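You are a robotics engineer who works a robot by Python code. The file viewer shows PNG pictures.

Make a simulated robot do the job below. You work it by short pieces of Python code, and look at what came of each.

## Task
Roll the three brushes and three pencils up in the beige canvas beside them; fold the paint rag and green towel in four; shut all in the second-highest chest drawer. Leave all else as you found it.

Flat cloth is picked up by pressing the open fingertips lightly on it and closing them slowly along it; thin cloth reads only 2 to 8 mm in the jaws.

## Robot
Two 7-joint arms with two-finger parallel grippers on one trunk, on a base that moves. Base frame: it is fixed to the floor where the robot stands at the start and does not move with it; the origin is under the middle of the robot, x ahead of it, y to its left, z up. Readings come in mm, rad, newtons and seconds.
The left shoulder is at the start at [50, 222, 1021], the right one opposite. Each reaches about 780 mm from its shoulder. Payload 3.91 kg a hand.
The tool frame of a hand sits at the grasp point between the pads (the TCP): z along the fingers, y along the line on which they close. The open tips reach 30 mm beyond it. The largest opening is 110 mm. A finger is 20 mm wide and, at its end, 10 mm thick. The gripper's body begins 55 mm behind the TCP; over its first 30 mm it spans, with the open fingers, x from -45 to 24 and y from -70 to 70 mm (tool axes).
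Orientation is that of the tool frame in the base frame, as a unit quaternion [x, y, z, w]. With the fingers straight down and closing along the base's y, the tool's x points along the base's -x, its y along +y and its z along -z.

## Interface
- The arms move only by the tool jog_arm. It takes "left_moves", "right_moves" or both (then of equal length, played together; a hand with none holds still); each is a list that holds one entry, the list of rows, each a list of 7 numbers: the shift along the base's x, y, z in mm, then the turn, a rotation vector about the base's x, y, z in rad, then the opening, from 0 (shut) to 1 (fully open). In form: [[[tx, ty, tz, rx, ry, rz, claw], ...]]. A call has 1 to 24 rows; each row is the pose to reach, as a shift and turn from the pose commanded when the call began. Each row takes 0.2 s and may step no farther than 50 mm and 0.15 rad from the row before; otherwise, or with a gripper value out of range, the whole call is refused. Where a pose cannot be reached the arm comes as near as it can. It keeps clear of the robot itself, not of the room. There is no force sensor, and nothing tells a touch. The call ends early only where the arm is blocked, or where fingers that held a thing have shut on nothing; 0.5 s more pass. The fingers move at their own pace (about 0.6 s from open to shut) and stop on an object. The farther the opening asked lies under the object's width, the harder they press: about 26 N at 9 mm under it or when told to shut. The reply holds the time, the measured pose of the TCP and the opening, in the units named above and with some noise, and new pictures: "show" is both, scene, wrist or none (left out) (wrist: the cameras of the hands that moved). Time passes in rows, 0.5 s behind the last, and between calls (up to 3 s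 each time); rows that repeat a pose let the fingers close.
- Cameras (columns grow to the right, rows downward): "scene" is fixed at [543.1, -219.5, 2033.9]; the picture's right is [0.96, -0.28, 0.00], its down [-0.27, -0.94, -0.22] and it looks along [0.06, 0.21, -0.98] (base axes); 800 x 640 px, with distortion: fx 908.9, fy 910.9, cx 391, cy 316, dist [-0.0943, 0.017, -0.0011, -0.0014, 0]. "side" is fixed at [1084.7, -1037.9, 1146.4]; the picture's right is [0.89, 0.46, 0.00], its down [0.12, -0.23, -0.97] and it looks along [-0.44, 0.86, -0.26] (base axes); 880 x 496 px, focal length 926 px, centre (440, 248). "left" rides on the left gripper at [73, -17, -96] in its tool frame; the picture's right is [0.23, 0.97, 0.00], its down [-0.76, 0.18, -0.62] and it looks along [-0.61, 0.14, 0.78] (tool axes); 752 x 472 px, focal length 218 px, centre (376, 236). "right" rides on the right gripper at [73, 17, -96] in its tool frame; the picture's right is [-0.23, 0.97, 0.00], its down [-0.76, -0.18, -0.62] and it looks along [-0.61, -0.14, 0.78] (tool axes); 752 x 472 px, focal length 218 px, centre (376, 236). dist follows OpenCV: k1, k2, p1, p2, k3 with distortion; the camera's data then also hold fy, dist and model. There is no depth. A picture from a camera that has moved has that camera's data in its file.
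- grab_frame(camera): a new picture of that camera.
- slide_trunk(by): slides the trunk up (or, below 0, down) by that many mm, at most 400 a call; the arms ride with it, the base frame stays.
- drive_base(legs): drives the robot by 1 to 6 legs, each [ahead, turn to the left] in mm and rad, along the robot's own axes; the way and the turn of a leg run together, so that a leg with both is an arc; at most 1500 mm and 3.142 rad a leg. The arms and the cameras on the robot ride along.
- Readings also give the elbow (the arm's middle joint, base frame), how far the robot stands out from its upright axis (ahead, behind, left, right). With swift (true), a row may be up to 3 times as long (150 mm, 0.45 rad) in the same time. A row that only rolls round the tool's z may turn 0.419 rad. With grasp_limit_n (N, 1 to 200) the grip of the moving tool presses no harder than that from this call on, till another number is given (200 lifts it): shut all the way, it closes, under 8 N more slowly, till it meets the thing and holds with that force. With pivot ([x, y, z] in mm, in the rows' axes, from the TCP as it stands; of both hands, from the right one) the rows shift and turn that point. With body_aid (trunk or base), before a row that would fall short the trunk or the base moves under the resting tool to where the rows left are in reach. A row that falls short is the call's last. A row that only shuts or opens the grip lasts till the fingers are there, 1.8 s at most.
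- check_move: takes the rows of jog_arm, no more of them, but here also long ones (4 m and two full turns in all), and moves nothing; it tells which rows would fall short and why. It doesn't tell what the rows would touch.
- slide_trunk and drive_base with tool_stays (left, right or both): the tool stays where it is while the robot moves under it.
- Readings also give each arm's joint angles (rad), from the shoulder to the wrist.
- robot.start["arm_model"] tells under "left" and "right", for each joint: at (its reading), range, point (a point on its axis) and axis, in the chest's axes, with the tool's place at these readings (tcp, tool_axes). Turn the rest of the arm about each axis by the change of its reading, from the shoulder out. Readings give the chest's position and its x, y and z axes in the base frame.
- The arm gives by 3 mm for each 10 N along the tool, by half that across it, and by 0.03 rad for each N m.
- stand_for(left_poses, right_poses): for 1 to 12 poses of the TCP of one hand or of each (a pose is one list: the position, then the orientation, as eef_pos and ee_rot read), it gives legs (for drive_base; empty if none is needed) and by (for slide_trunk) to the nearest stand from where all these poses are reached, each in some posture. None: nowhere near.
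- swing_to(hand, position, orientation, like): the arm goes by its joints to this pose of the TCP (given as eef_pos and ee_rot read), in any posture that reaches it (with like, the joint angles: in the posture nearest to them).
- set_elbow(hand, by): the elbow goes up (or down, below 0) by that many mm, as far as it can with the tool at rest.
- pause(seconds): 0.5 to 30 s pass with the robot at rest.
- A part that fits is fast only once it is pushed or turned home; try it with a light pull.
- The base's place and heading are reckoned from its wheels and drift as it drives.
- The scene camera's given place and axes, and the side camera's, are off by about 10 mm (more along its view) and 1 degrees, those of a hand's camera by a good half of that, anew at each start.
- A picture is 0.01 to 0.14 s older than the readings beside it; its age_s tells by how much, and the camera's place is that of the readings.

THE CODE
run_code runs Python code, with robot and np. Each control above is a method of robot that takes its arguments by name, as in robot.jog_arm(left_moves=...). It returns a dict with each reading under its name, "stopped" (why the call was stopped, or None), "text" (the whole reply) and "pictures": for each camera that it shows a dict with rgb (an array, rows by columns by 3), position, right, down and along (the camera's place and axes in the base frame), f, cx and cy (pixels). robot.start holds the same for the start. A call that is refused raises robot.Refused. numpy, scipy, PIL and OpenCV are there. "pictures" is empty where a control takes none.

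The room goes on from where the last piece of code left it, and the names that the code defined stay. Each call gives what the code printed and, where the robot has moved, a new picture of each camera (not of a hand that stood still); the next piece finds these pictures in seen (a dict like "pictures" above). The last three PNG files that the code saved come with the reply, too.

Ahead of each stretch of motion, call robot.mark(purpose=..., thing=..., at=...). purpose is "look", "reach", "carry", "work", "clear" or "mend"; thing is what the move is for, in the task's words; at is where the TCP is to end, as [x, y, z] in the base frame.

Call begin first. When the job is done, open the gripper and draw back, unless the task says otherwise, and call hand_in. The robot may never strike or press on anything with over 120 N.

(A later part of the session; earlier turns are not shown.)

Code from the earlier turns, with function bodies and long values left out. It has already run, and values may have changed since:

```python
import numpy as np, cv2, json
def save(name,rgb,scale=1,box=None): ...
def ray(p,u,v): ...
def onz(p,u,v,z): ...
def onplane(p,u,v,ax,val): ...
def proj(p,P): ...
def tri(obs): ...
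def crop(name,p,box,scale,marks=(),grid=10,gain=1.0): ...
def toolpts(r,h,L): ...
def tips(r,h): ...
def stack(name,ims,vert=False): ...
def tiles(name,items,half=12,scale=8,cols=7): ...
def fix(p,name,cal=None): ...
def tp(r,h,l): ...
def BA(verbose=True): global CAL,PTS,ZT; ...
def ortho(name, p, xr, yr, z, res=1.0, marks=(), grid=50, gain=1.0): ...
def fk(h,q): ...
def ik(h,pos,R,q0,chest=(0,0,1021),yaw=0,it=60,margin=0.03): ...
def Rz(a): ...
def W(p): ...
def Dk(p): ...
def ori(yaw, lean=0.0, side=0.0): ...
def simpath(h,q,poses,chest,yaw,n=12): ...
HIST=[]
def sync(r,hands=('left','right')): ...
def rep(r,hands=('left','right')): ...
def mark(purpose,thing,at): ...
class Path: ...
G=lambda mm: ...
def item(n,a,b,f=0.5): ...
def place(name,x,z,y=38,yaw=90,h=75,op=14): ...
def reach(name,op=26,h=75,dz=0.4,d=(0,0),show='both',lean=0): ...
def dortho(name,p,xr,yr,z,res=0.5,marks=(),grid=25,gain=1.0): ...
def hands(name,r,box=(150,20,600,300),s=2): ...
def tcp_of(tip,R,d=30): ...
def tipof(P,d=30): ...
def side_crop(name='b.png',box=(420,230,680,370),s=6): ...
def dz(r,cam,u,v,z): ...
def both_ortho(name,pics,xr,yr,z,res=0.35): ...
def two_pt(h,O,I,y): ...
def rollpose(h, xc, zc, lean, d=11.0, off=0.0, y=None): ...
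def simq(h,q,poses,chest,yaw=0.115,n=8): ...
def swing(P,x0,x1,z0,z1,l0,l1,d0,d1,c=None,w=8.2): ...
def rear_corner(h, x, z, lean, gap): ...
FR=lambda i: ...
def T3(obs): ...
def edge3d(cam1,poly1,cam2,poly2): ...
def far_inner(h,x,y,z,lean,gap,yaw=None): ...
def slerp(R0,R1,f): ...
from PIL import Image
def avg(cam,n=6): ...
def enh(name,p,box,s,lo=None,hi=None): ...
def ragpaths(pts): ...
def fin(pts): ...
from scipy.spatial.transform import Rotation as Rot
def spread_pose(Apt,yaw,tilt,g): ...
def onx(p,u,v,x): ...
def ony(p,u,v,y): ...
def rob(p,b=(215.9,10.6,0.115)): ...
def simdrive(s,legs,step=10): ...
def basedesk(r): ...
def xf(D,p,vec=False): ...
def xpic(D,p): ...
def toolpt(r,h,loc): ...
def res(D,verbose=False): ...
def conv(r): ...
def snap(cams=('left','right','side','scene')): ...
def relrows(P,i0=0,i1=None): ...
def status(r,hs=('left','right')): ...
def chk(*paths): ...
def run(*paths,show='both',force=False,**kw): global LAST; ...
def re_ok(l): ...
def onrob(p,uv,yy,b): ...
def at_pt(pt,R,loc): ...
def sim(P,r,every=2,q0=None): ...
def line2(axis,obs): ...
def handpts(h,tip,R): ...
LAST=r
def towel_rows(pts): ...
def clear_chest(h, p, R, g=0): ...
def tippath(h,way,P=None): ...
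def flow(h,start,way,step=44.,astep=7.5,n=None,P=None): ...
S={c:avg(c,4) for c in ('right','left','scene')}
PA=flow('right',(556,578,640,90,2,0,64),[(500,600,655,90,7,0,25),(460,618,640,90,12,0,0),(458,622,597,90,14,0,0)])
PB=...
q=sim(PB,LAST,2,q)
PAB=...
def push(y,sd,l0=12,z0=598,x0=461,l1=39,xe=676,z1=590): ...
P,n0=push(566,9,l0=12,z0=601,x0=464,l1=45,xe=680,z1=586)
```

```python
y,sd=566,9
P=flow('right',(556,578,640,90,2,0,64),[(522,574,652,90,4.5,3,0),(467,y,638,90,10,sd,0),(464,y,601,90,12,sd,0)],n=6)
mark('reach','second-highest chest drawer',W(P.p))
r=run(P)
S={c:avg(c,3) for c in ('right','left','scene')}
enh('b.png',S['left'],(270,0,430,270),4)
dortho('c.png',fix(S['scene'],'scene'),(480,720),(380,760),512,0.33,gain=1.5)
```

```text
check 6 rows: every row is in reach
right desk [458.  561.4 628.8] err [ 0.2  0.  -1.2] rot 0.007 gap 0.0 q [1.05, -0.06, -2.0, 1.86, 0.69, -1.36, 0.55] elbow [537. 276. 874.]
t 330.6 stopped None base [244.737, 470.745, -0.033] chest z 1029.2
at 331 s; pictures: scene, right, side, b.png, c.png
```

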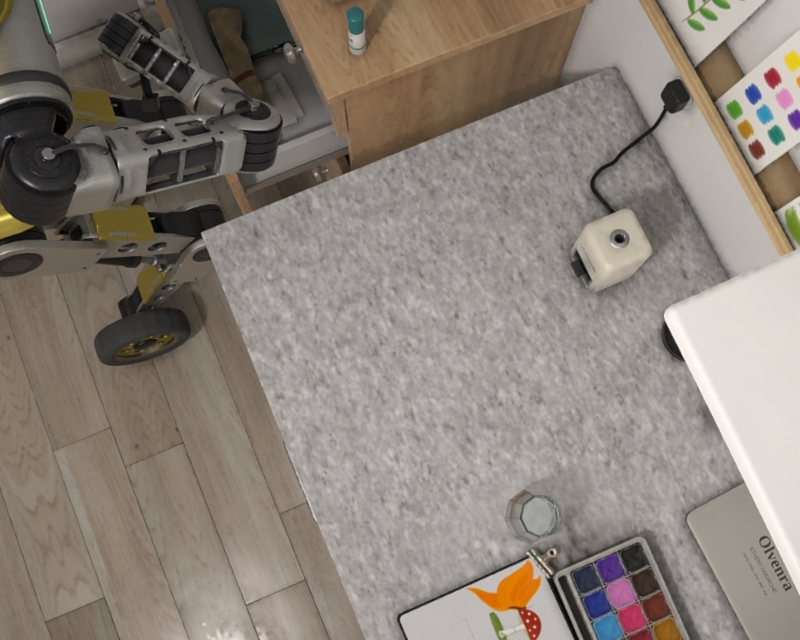

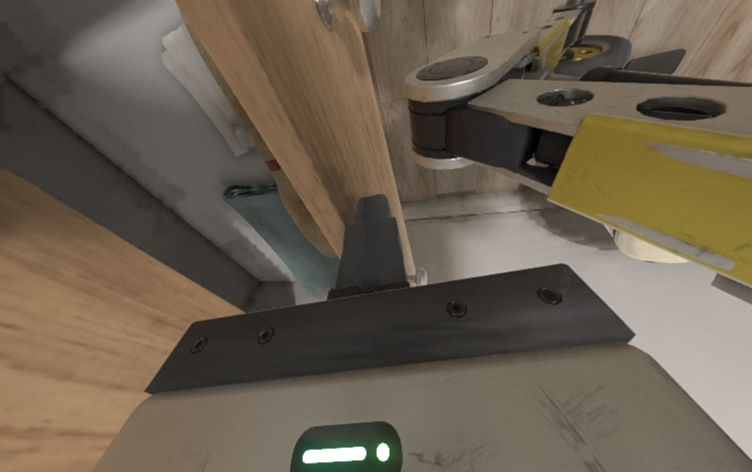

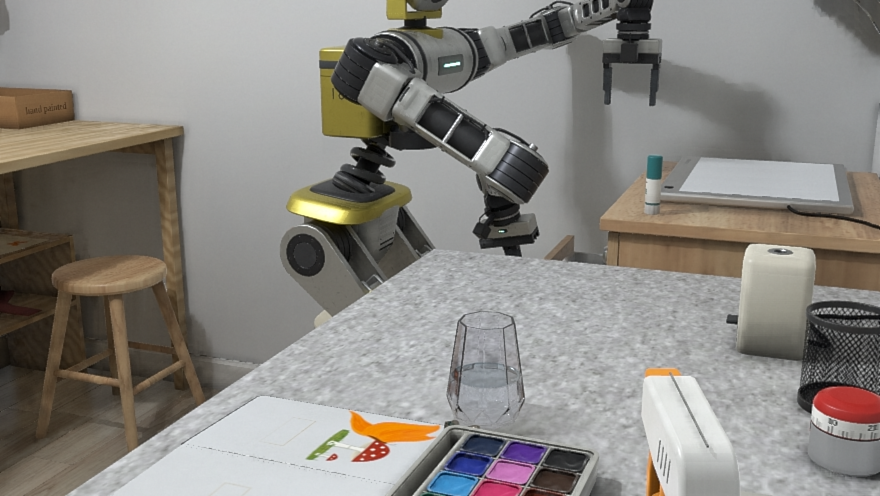

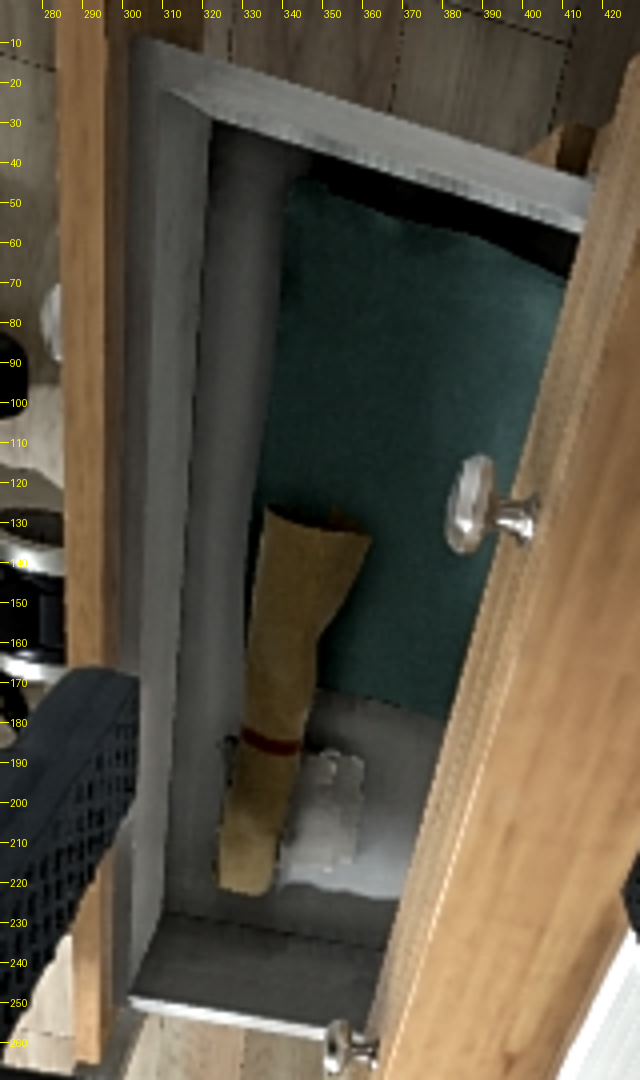

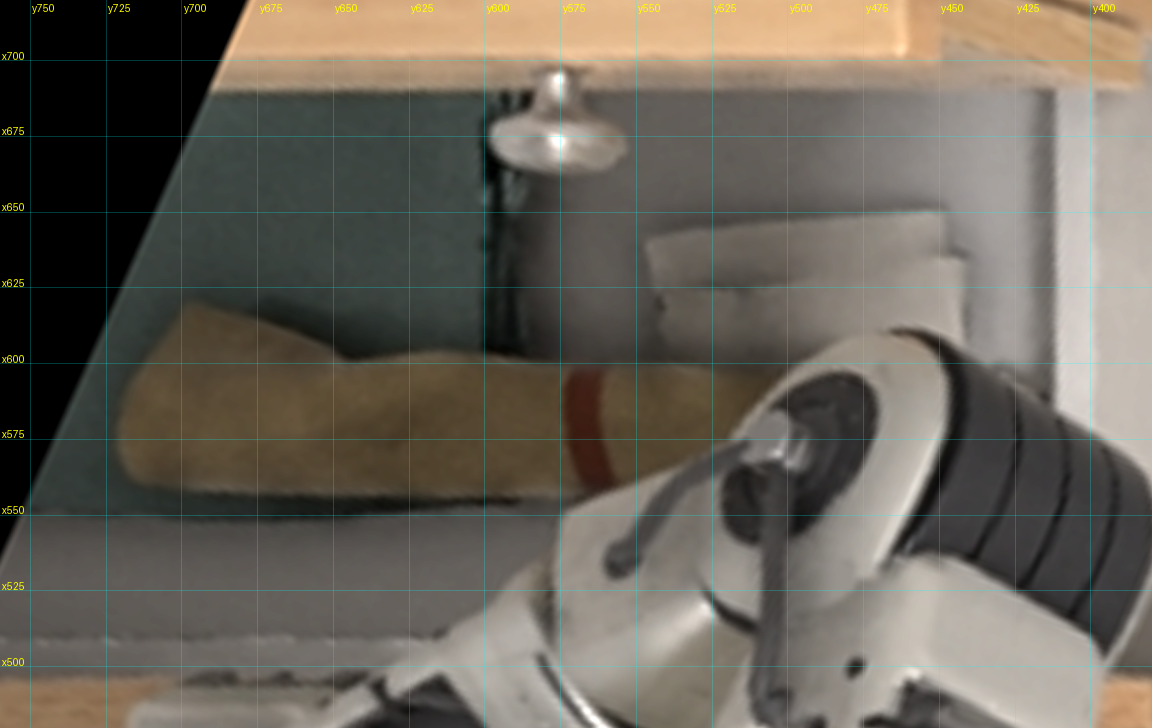

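```python
P=flow('right',(464,y,601,90,12,sd,0),[(500,y,600,90,18,sd,0),(590,y,595,90,32,sd,0),(655,y,591,90,42,sd,0)],step=20)
P=flow('right',(655,y,591,90,42,sd,0),[(679,y,590,90,45,sd,0)],n=3,P=P)
mark('work','second-highest chest drawer',W(P.p))
r=run(P)
Rm=Rot.from_quat(r['right_ee_rot']); tipm=Dk(np.array(r['right_eef_pos'])+Rm.apply([0,0,30])); print('tip meas',tipm.round(1))
S={c:avg(c,3) for c in ('right','left','scene')}
enh('a.png',S['left'],(300,0,480,300),3.5)
enh('b.png',S['scene'],(240,0,400,200),5)
```

```text
check 14 rows: every row is in reach
right desk [648.4 564.  616.9] err [-9.4  1.3  5.9] rot 0.008 gap 0.0 q [1.1, -0.11, -2.09, 1.44, 0.27, -1.26, 0.59] elbow [544. 291. 889.]
t 333.7 stopped None base [244.737, 470.745, -0.033] chest z 1029.6
tip meas [669.5 567.4 595.8]
at 334 s; pictures: scene, right, side, a.png, b.png
```

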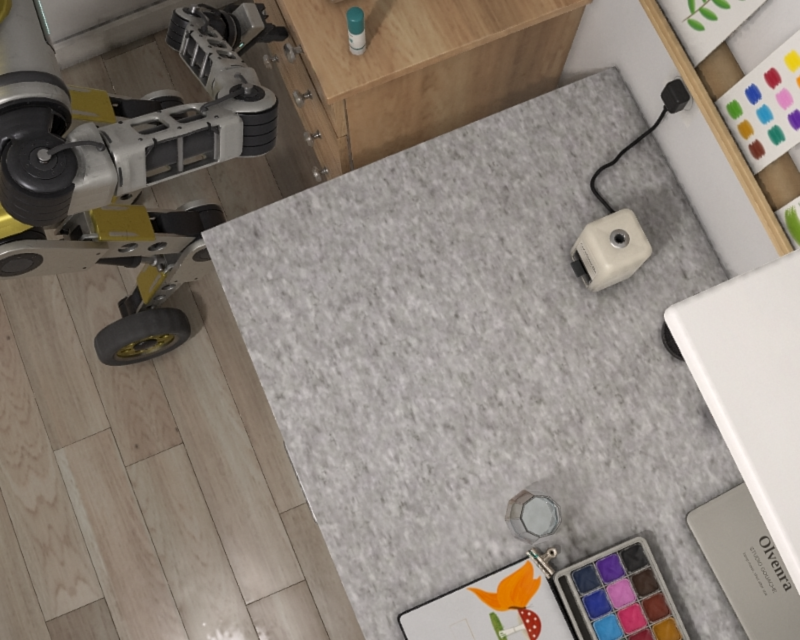

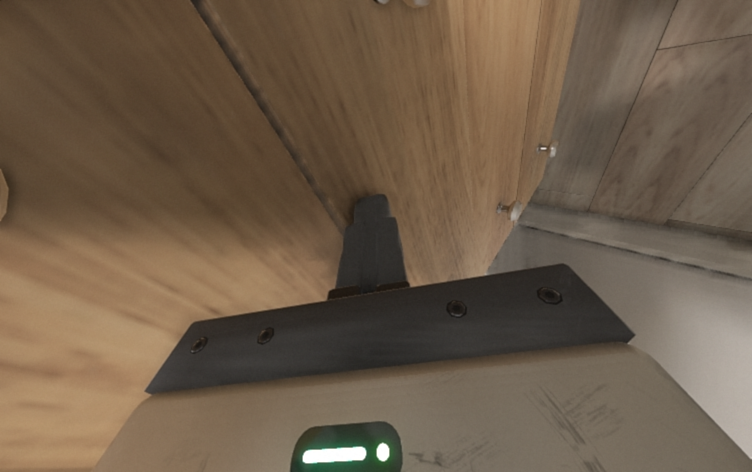

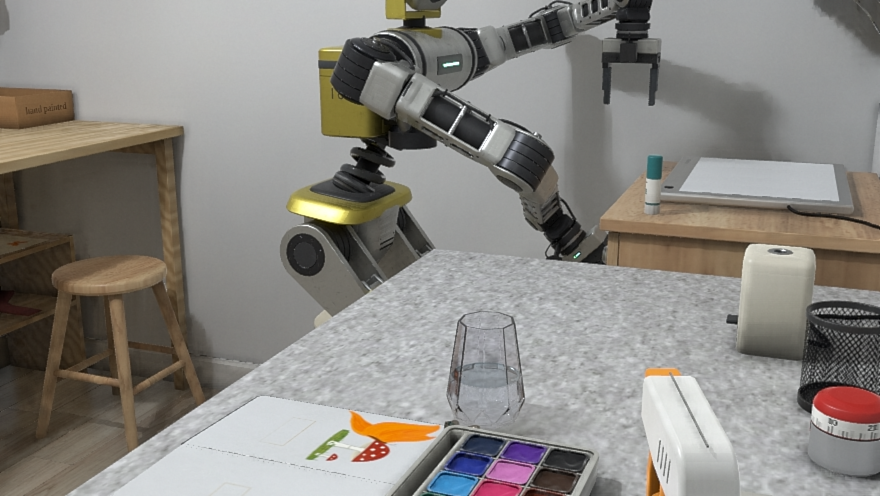

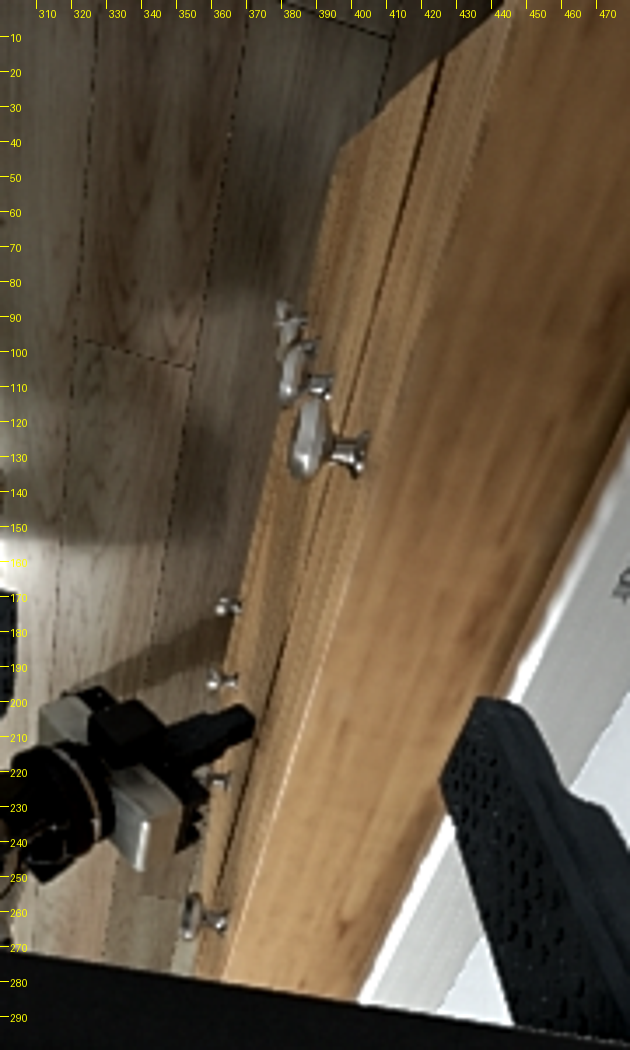

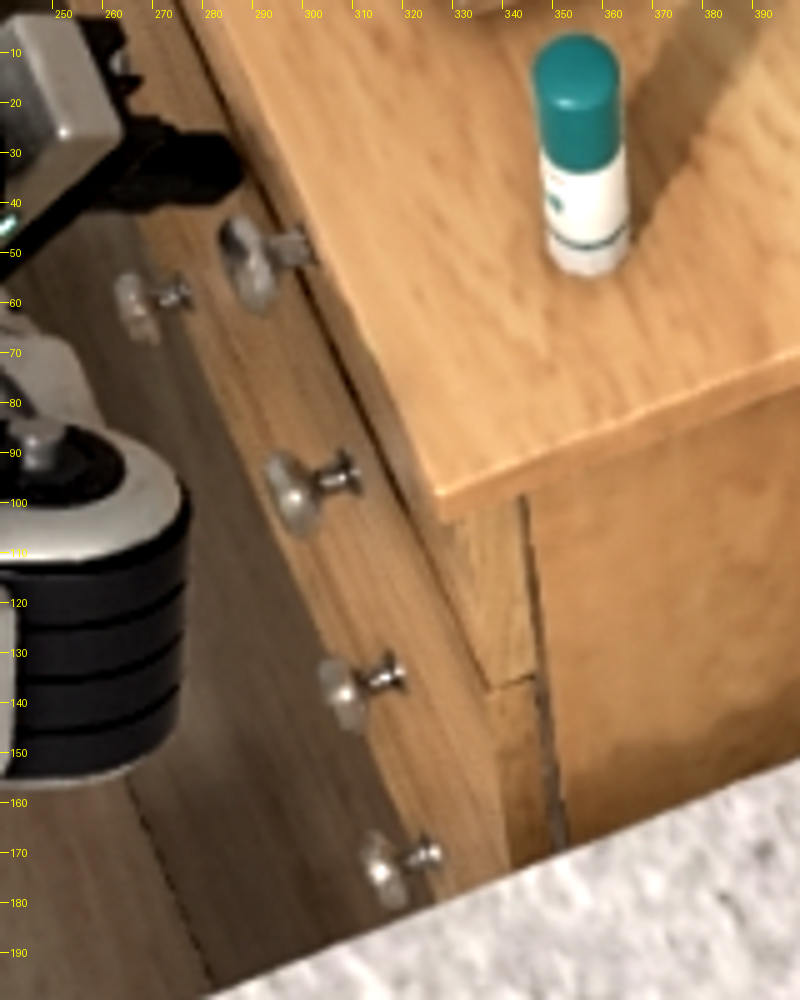

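```python
s0=robot.start['pictures']['scene']; s1=avg('scene',6)
box=(285,80,365,185)
stack('a.png',[enh(None,s0,box,7,20,190),enh(None,s1,box,7,20,190)],False)
import cv2
def shift(box,a=s0,b=s1,m=5):
    A=cv2.cvtColor(a['rgb'],cv2.COLOR_RGB2GRAY).astype(np.float32); B=cv2.cvtColor(b['rgb'],cv2.COLOR_RGB2GRAY).astype(np.float32)
    T=cv2.resize(A[box[1]:box[3],box[0]:box[2]],None,fx=8,fy=8,interpolation=cv2.INTER_CUBIC)
    I=cv2.resize(B[box[1]-m:box[3]+m,box[0]-m:box[2]+m],None,fx=8,fy=8,interpolation=cv2.INTER_CUBIC)
    res=cv2.matchTemplate(I,T,cv2.TM_CCOEFF_NORMED); _,mx,_,loc=cv2.minMaxLoc(res)
    return round(loc[0]/8-m,2),round(loc[1]/8-m,2),round(mx,2)
for n,b in dict(knob1=(282,41,303,63),knob2=(291,88,313,108),knob3=(302,127,322,147),knob4=(310,165,329,180),glue=(344,4,368,56),corner=(320,88,345,108)).items():
    try: print(n,shift(b,m=4))
    except Exception as e: print(n,e)
```

```text
knob1 (2.88, 4.0, 0.34)
knob2 (-1.12, 0.62, 0.77)
knob3 (0.25, 0.38, 0.73)
knob4 (0.25, 0.38, 0.87)
glue (0.0, 0.0, 1.0)
corner (4.0, -1.62, 0.54)
at 334 s; pictures: a.png
```

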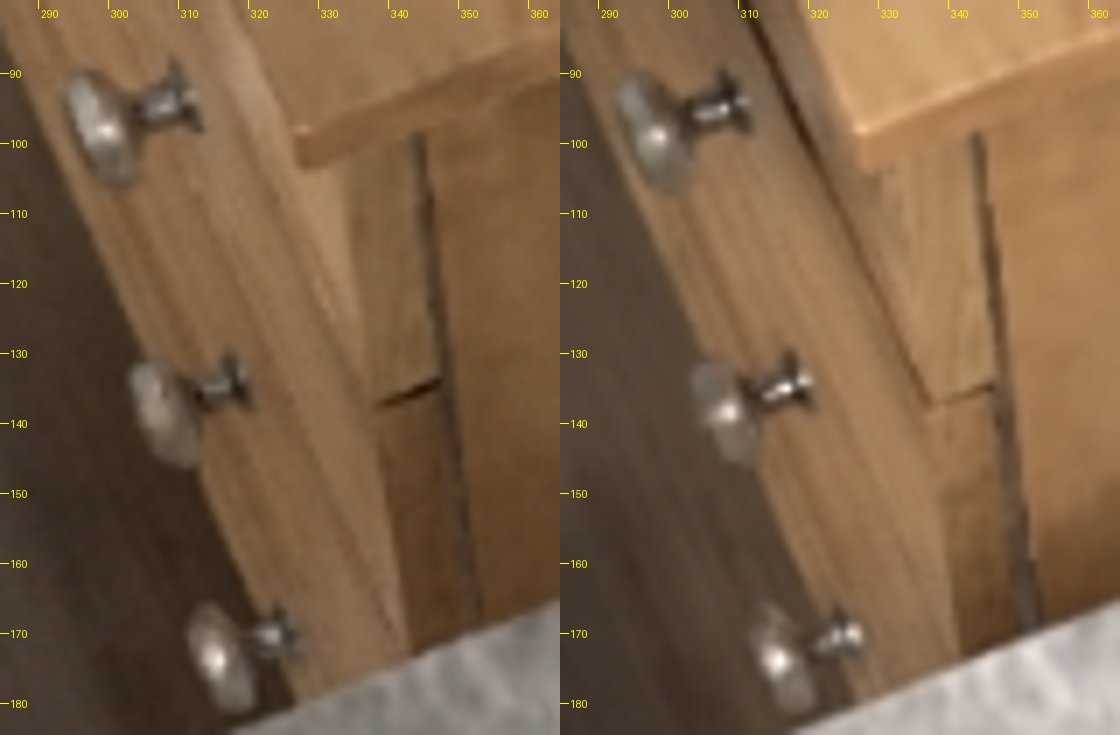

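```python
P=tippath('right',[(684.5,y,588,90,45,sd,0,2)])
mark('work','second-highest chest drawer',W(P.p))
r=run(P,show='none')
Rm=Rot.from_quat(r['right_ee_rot']); tipm=Dk(np.array(r['right_eef_pos'])+Rm.apply([0,0,30])); print('tip meas',tipm.round(1))
s1=avg('scene',6)
stack('a.png',[enh(None,s0,box,7,20,190),enh(None,s1,box,7,20,190)],False)
for n,b in dict(knob2=(291,88,313,108),knob3=(302,127,322,147),knob4=(310,165,329,180),glue=(344,4,368,56)).items():
    print(n,shift(b,b=s1,m=4))
```

```text
check 2 rows: every row is in reach
right desk [650.8 563.9 616.8] err [-12.5   1.3   7.8] rot 0.006 gap 0.0 q [1.1, -0.11, -2.09, 1.43, 0.27, -1.25, 0.58] elbow [544. 291. 889.]
t 334.4 stopped None base [244.638, 470.755, -0.034] chest z 1029.7
tip meas [671.9 567.4 595.8]
knob2 (-0.25, 0.12, 0.84)
knob3 (0.25, 0.38, 0.73)
knob4 (0.25, 0.38, 0.87)
glue (0.0, 0.0, 1.0)
at 334 s; pictures: scene, side, a.png
```

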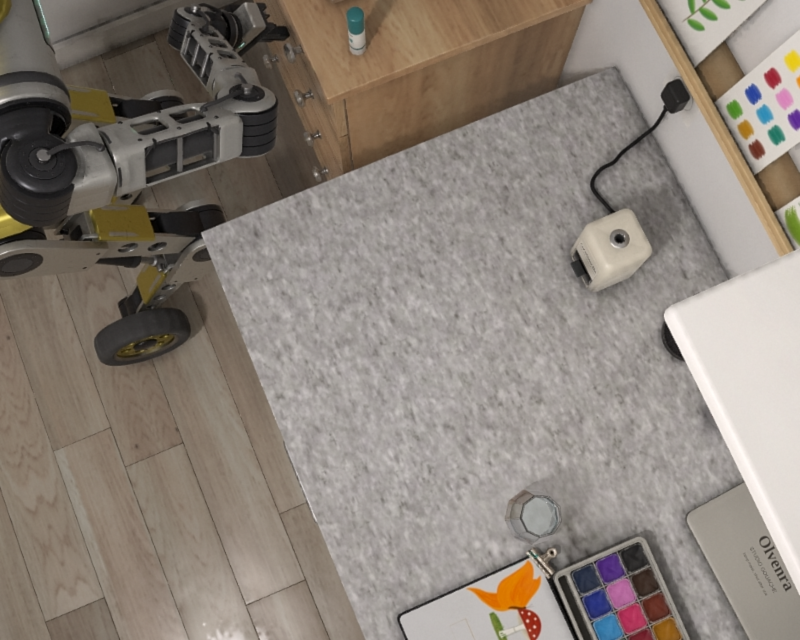

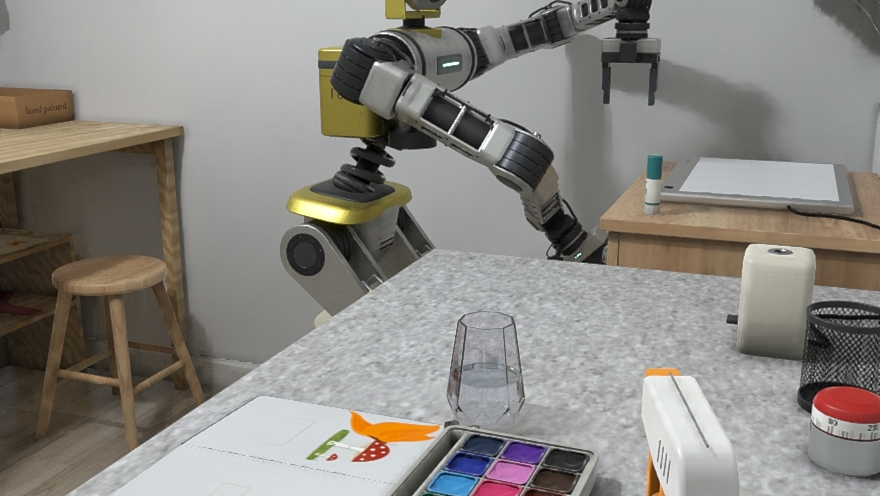

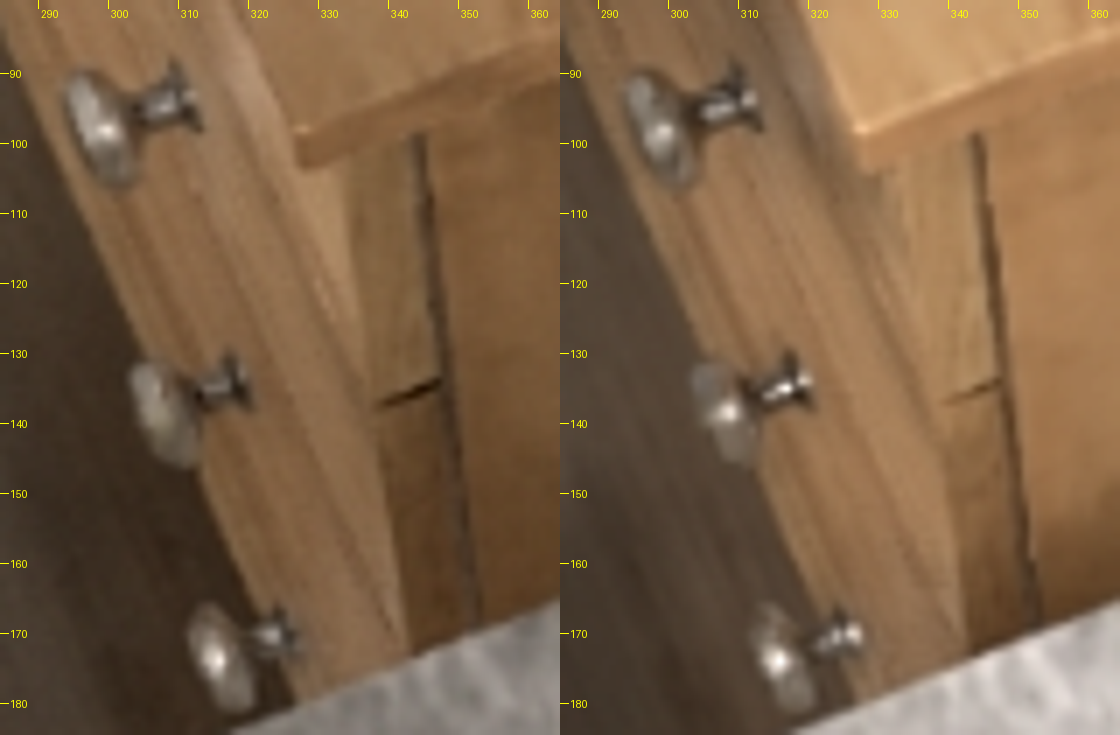

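```python
P=flow('right',(684.5,y,588,90,45,sd,0),[(640,562,602,90,40,sd,0),(580,540,660,90,24,7,45),(525,480,770,90,4,3,100)])
for p,R,c in P.rows: print(p.round(),round(c*110),{k:v for k,v in clear_chest('right',p,R,c*110).items() if k in('top','lid','knob')})
sim(P,LAST,2)
mark('clear','second-highest chest drawer',W(P.p))
r=run(P)
s1=avg('scene',6); d1=avg('side',4)
for n,b in dict(knob2=(291,88,313,108),knob3=(302,127,322,147),knob4=(310,165,329,180),glue=(344,4,368,56)).items():
    print(n,shift(b,b=s1,m=4))
stack('a.png',[Image.fromarray(s0['rgb']),Image.fromarray(s1['rgb'])],False)
stack('b.png',[Image.fromarray(robot.start['pictures']['side']['rgb']),Image.fromarray(d1['rgb'])],True)
save('c.png',avg('left',3)['rgb'],1.5)
```

```text
[643. 561. 615.] 0 {'top': 18.0, 'lid': 71.0, 'knob': 29.0}
[611. 556. 631.] 2 {'top': 42.0, 'lid': 76.0, 'knob': 37.0}
[588. 548. 656.] 20 {'top': 59.0, 'lid': 74.0, 'knob': 47.0}
[569. 537. 685.] 44 {'top': 70.0, 'lid': 72.0, 'knob': 49.0}
[553. 524. 715.] 61 {'top': 79.0, 'lid': 79.0, 'knob': 50.0}
[539. 508. 747.] 77 {'top': 87.0, 'lid': 74.0, 'knob': 56.0}
[527. 489. 782.] 93 {'top': 91.0, 'lid': 75.0, 'knob': 73.0}
[523. 478. 800.] 100 {'top': 95.0, 'lid': 76.0, 'knob': 85.0}
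[611. 556. 631.] 0.0 [1.14, -0.06, -2.05, 1.61, 0.38, -1.32, 0.56] elbow [548.0, 275.0, 897.0]
[569. 537. 685.] 0.3 [1.25, 0.04, -1.91, 1.87, 0.7, -1.4, 0.44] elbow [562.0, 246.0, 929.0]
[539. 508. 747.] 0.2 [1.35, 0.15, -1.74, 2.04, 1.05, -1.48, 0.35] elbow [570.0, 214.0, 960.0]
[523. 478. 800.] 0.1 [1.42, 0.24, -1.6, 2.13, 1.33, -1.56, 0.28] elbow [570.0, 186.0, 986.0]
check 8 rows: every row is in reach
right desk [522.6 478.2 799.1] err [-0.3 -0.2 -0.8] rot 0.005 gap 100.1 q [1.43, 0.24, -1.61, 2.13, 1.34, -1.56, 0.29] elbow [573. 187. 988.]
t 336.9 stopped None base [244.737, 470.745, -0.033] chest z 1029.6
knob2 (-0.25, 0.0, 0.74)
knob3 (0.75, -4.0, 0.24)
knob4 (0.25, 0.62, 0.81)
glue (0.25, -0.25, 0.83)
at 337 s; pictures: scene, right, side, a.png, b.png, c.png
```

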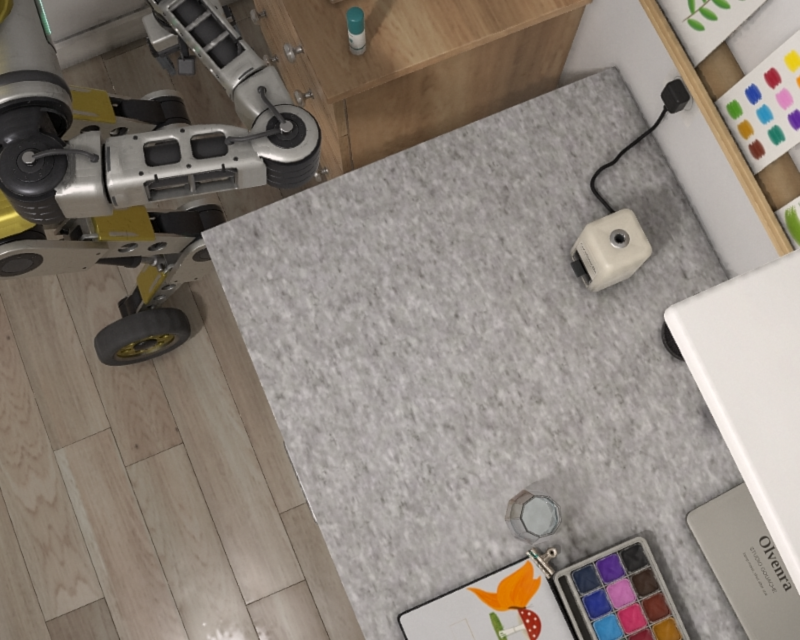

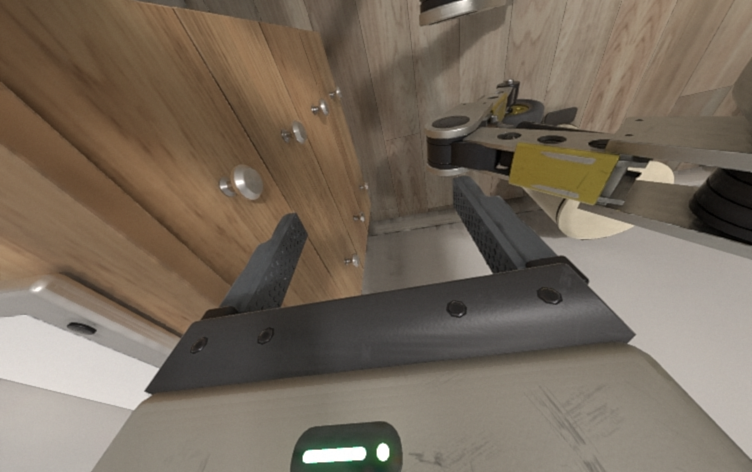

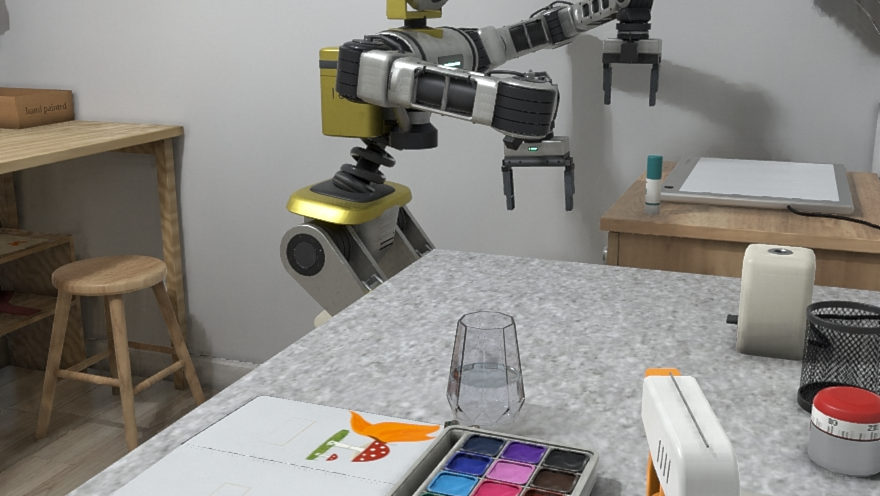

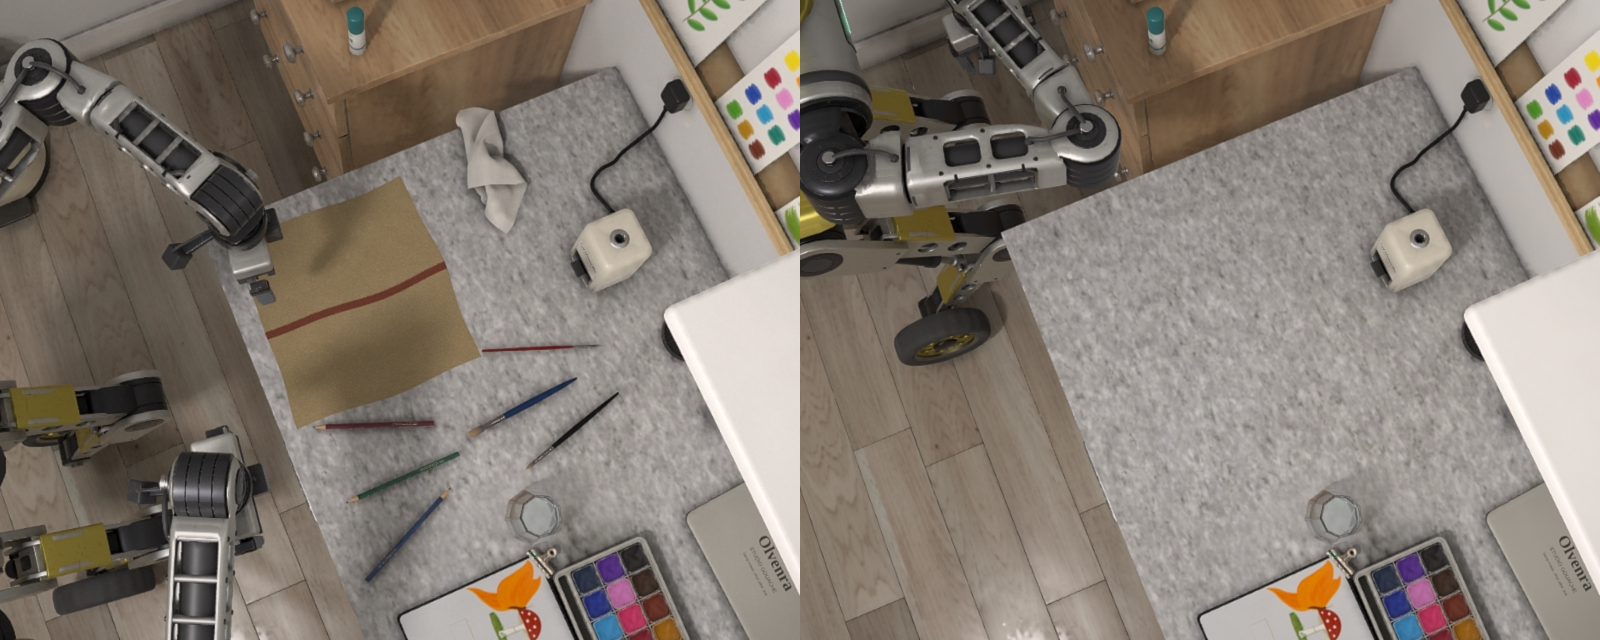

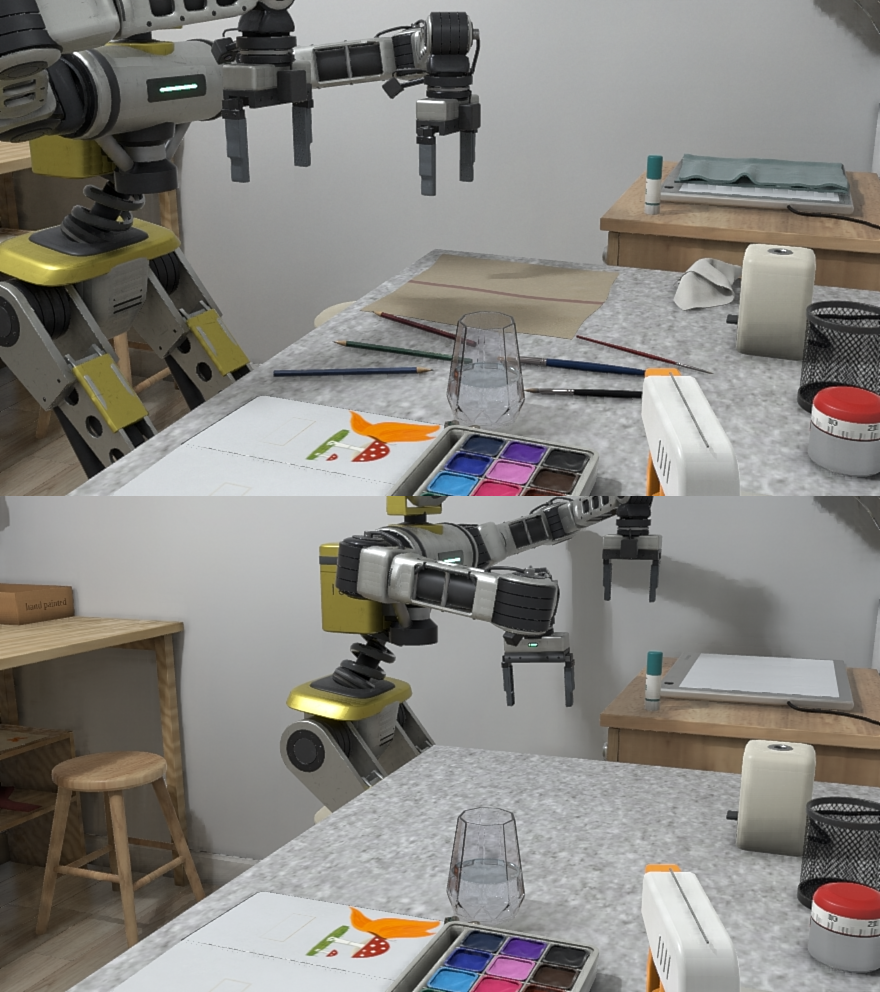

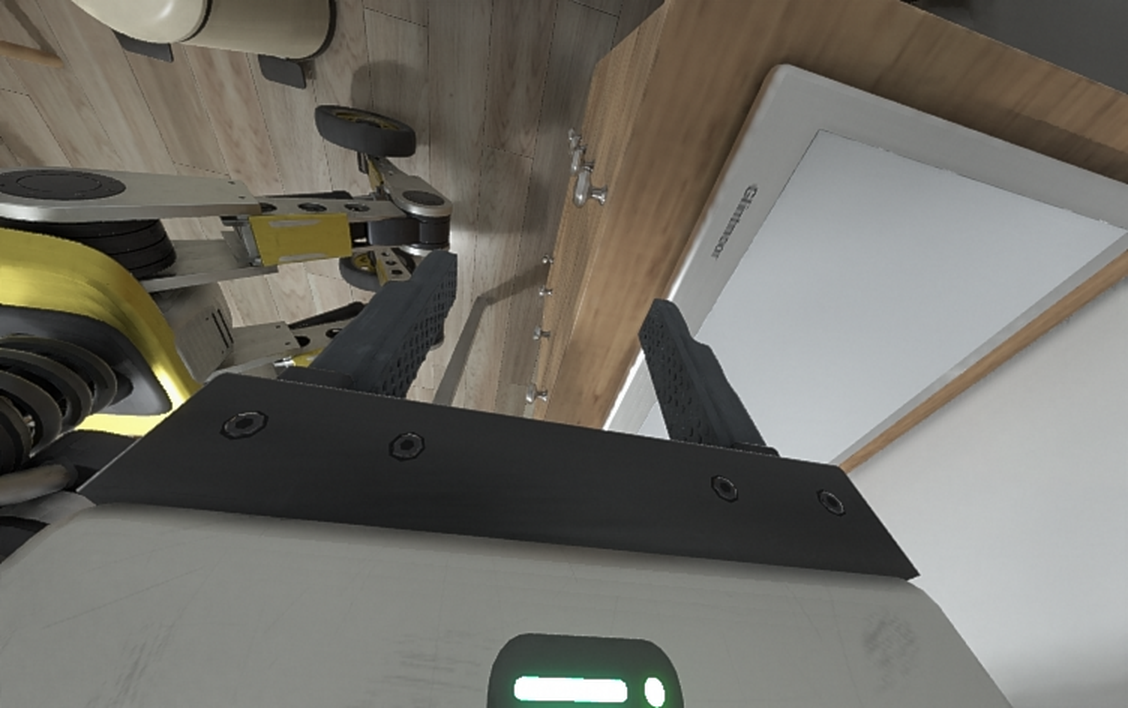

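Request:
hand_in()

```text
Handed in.
```

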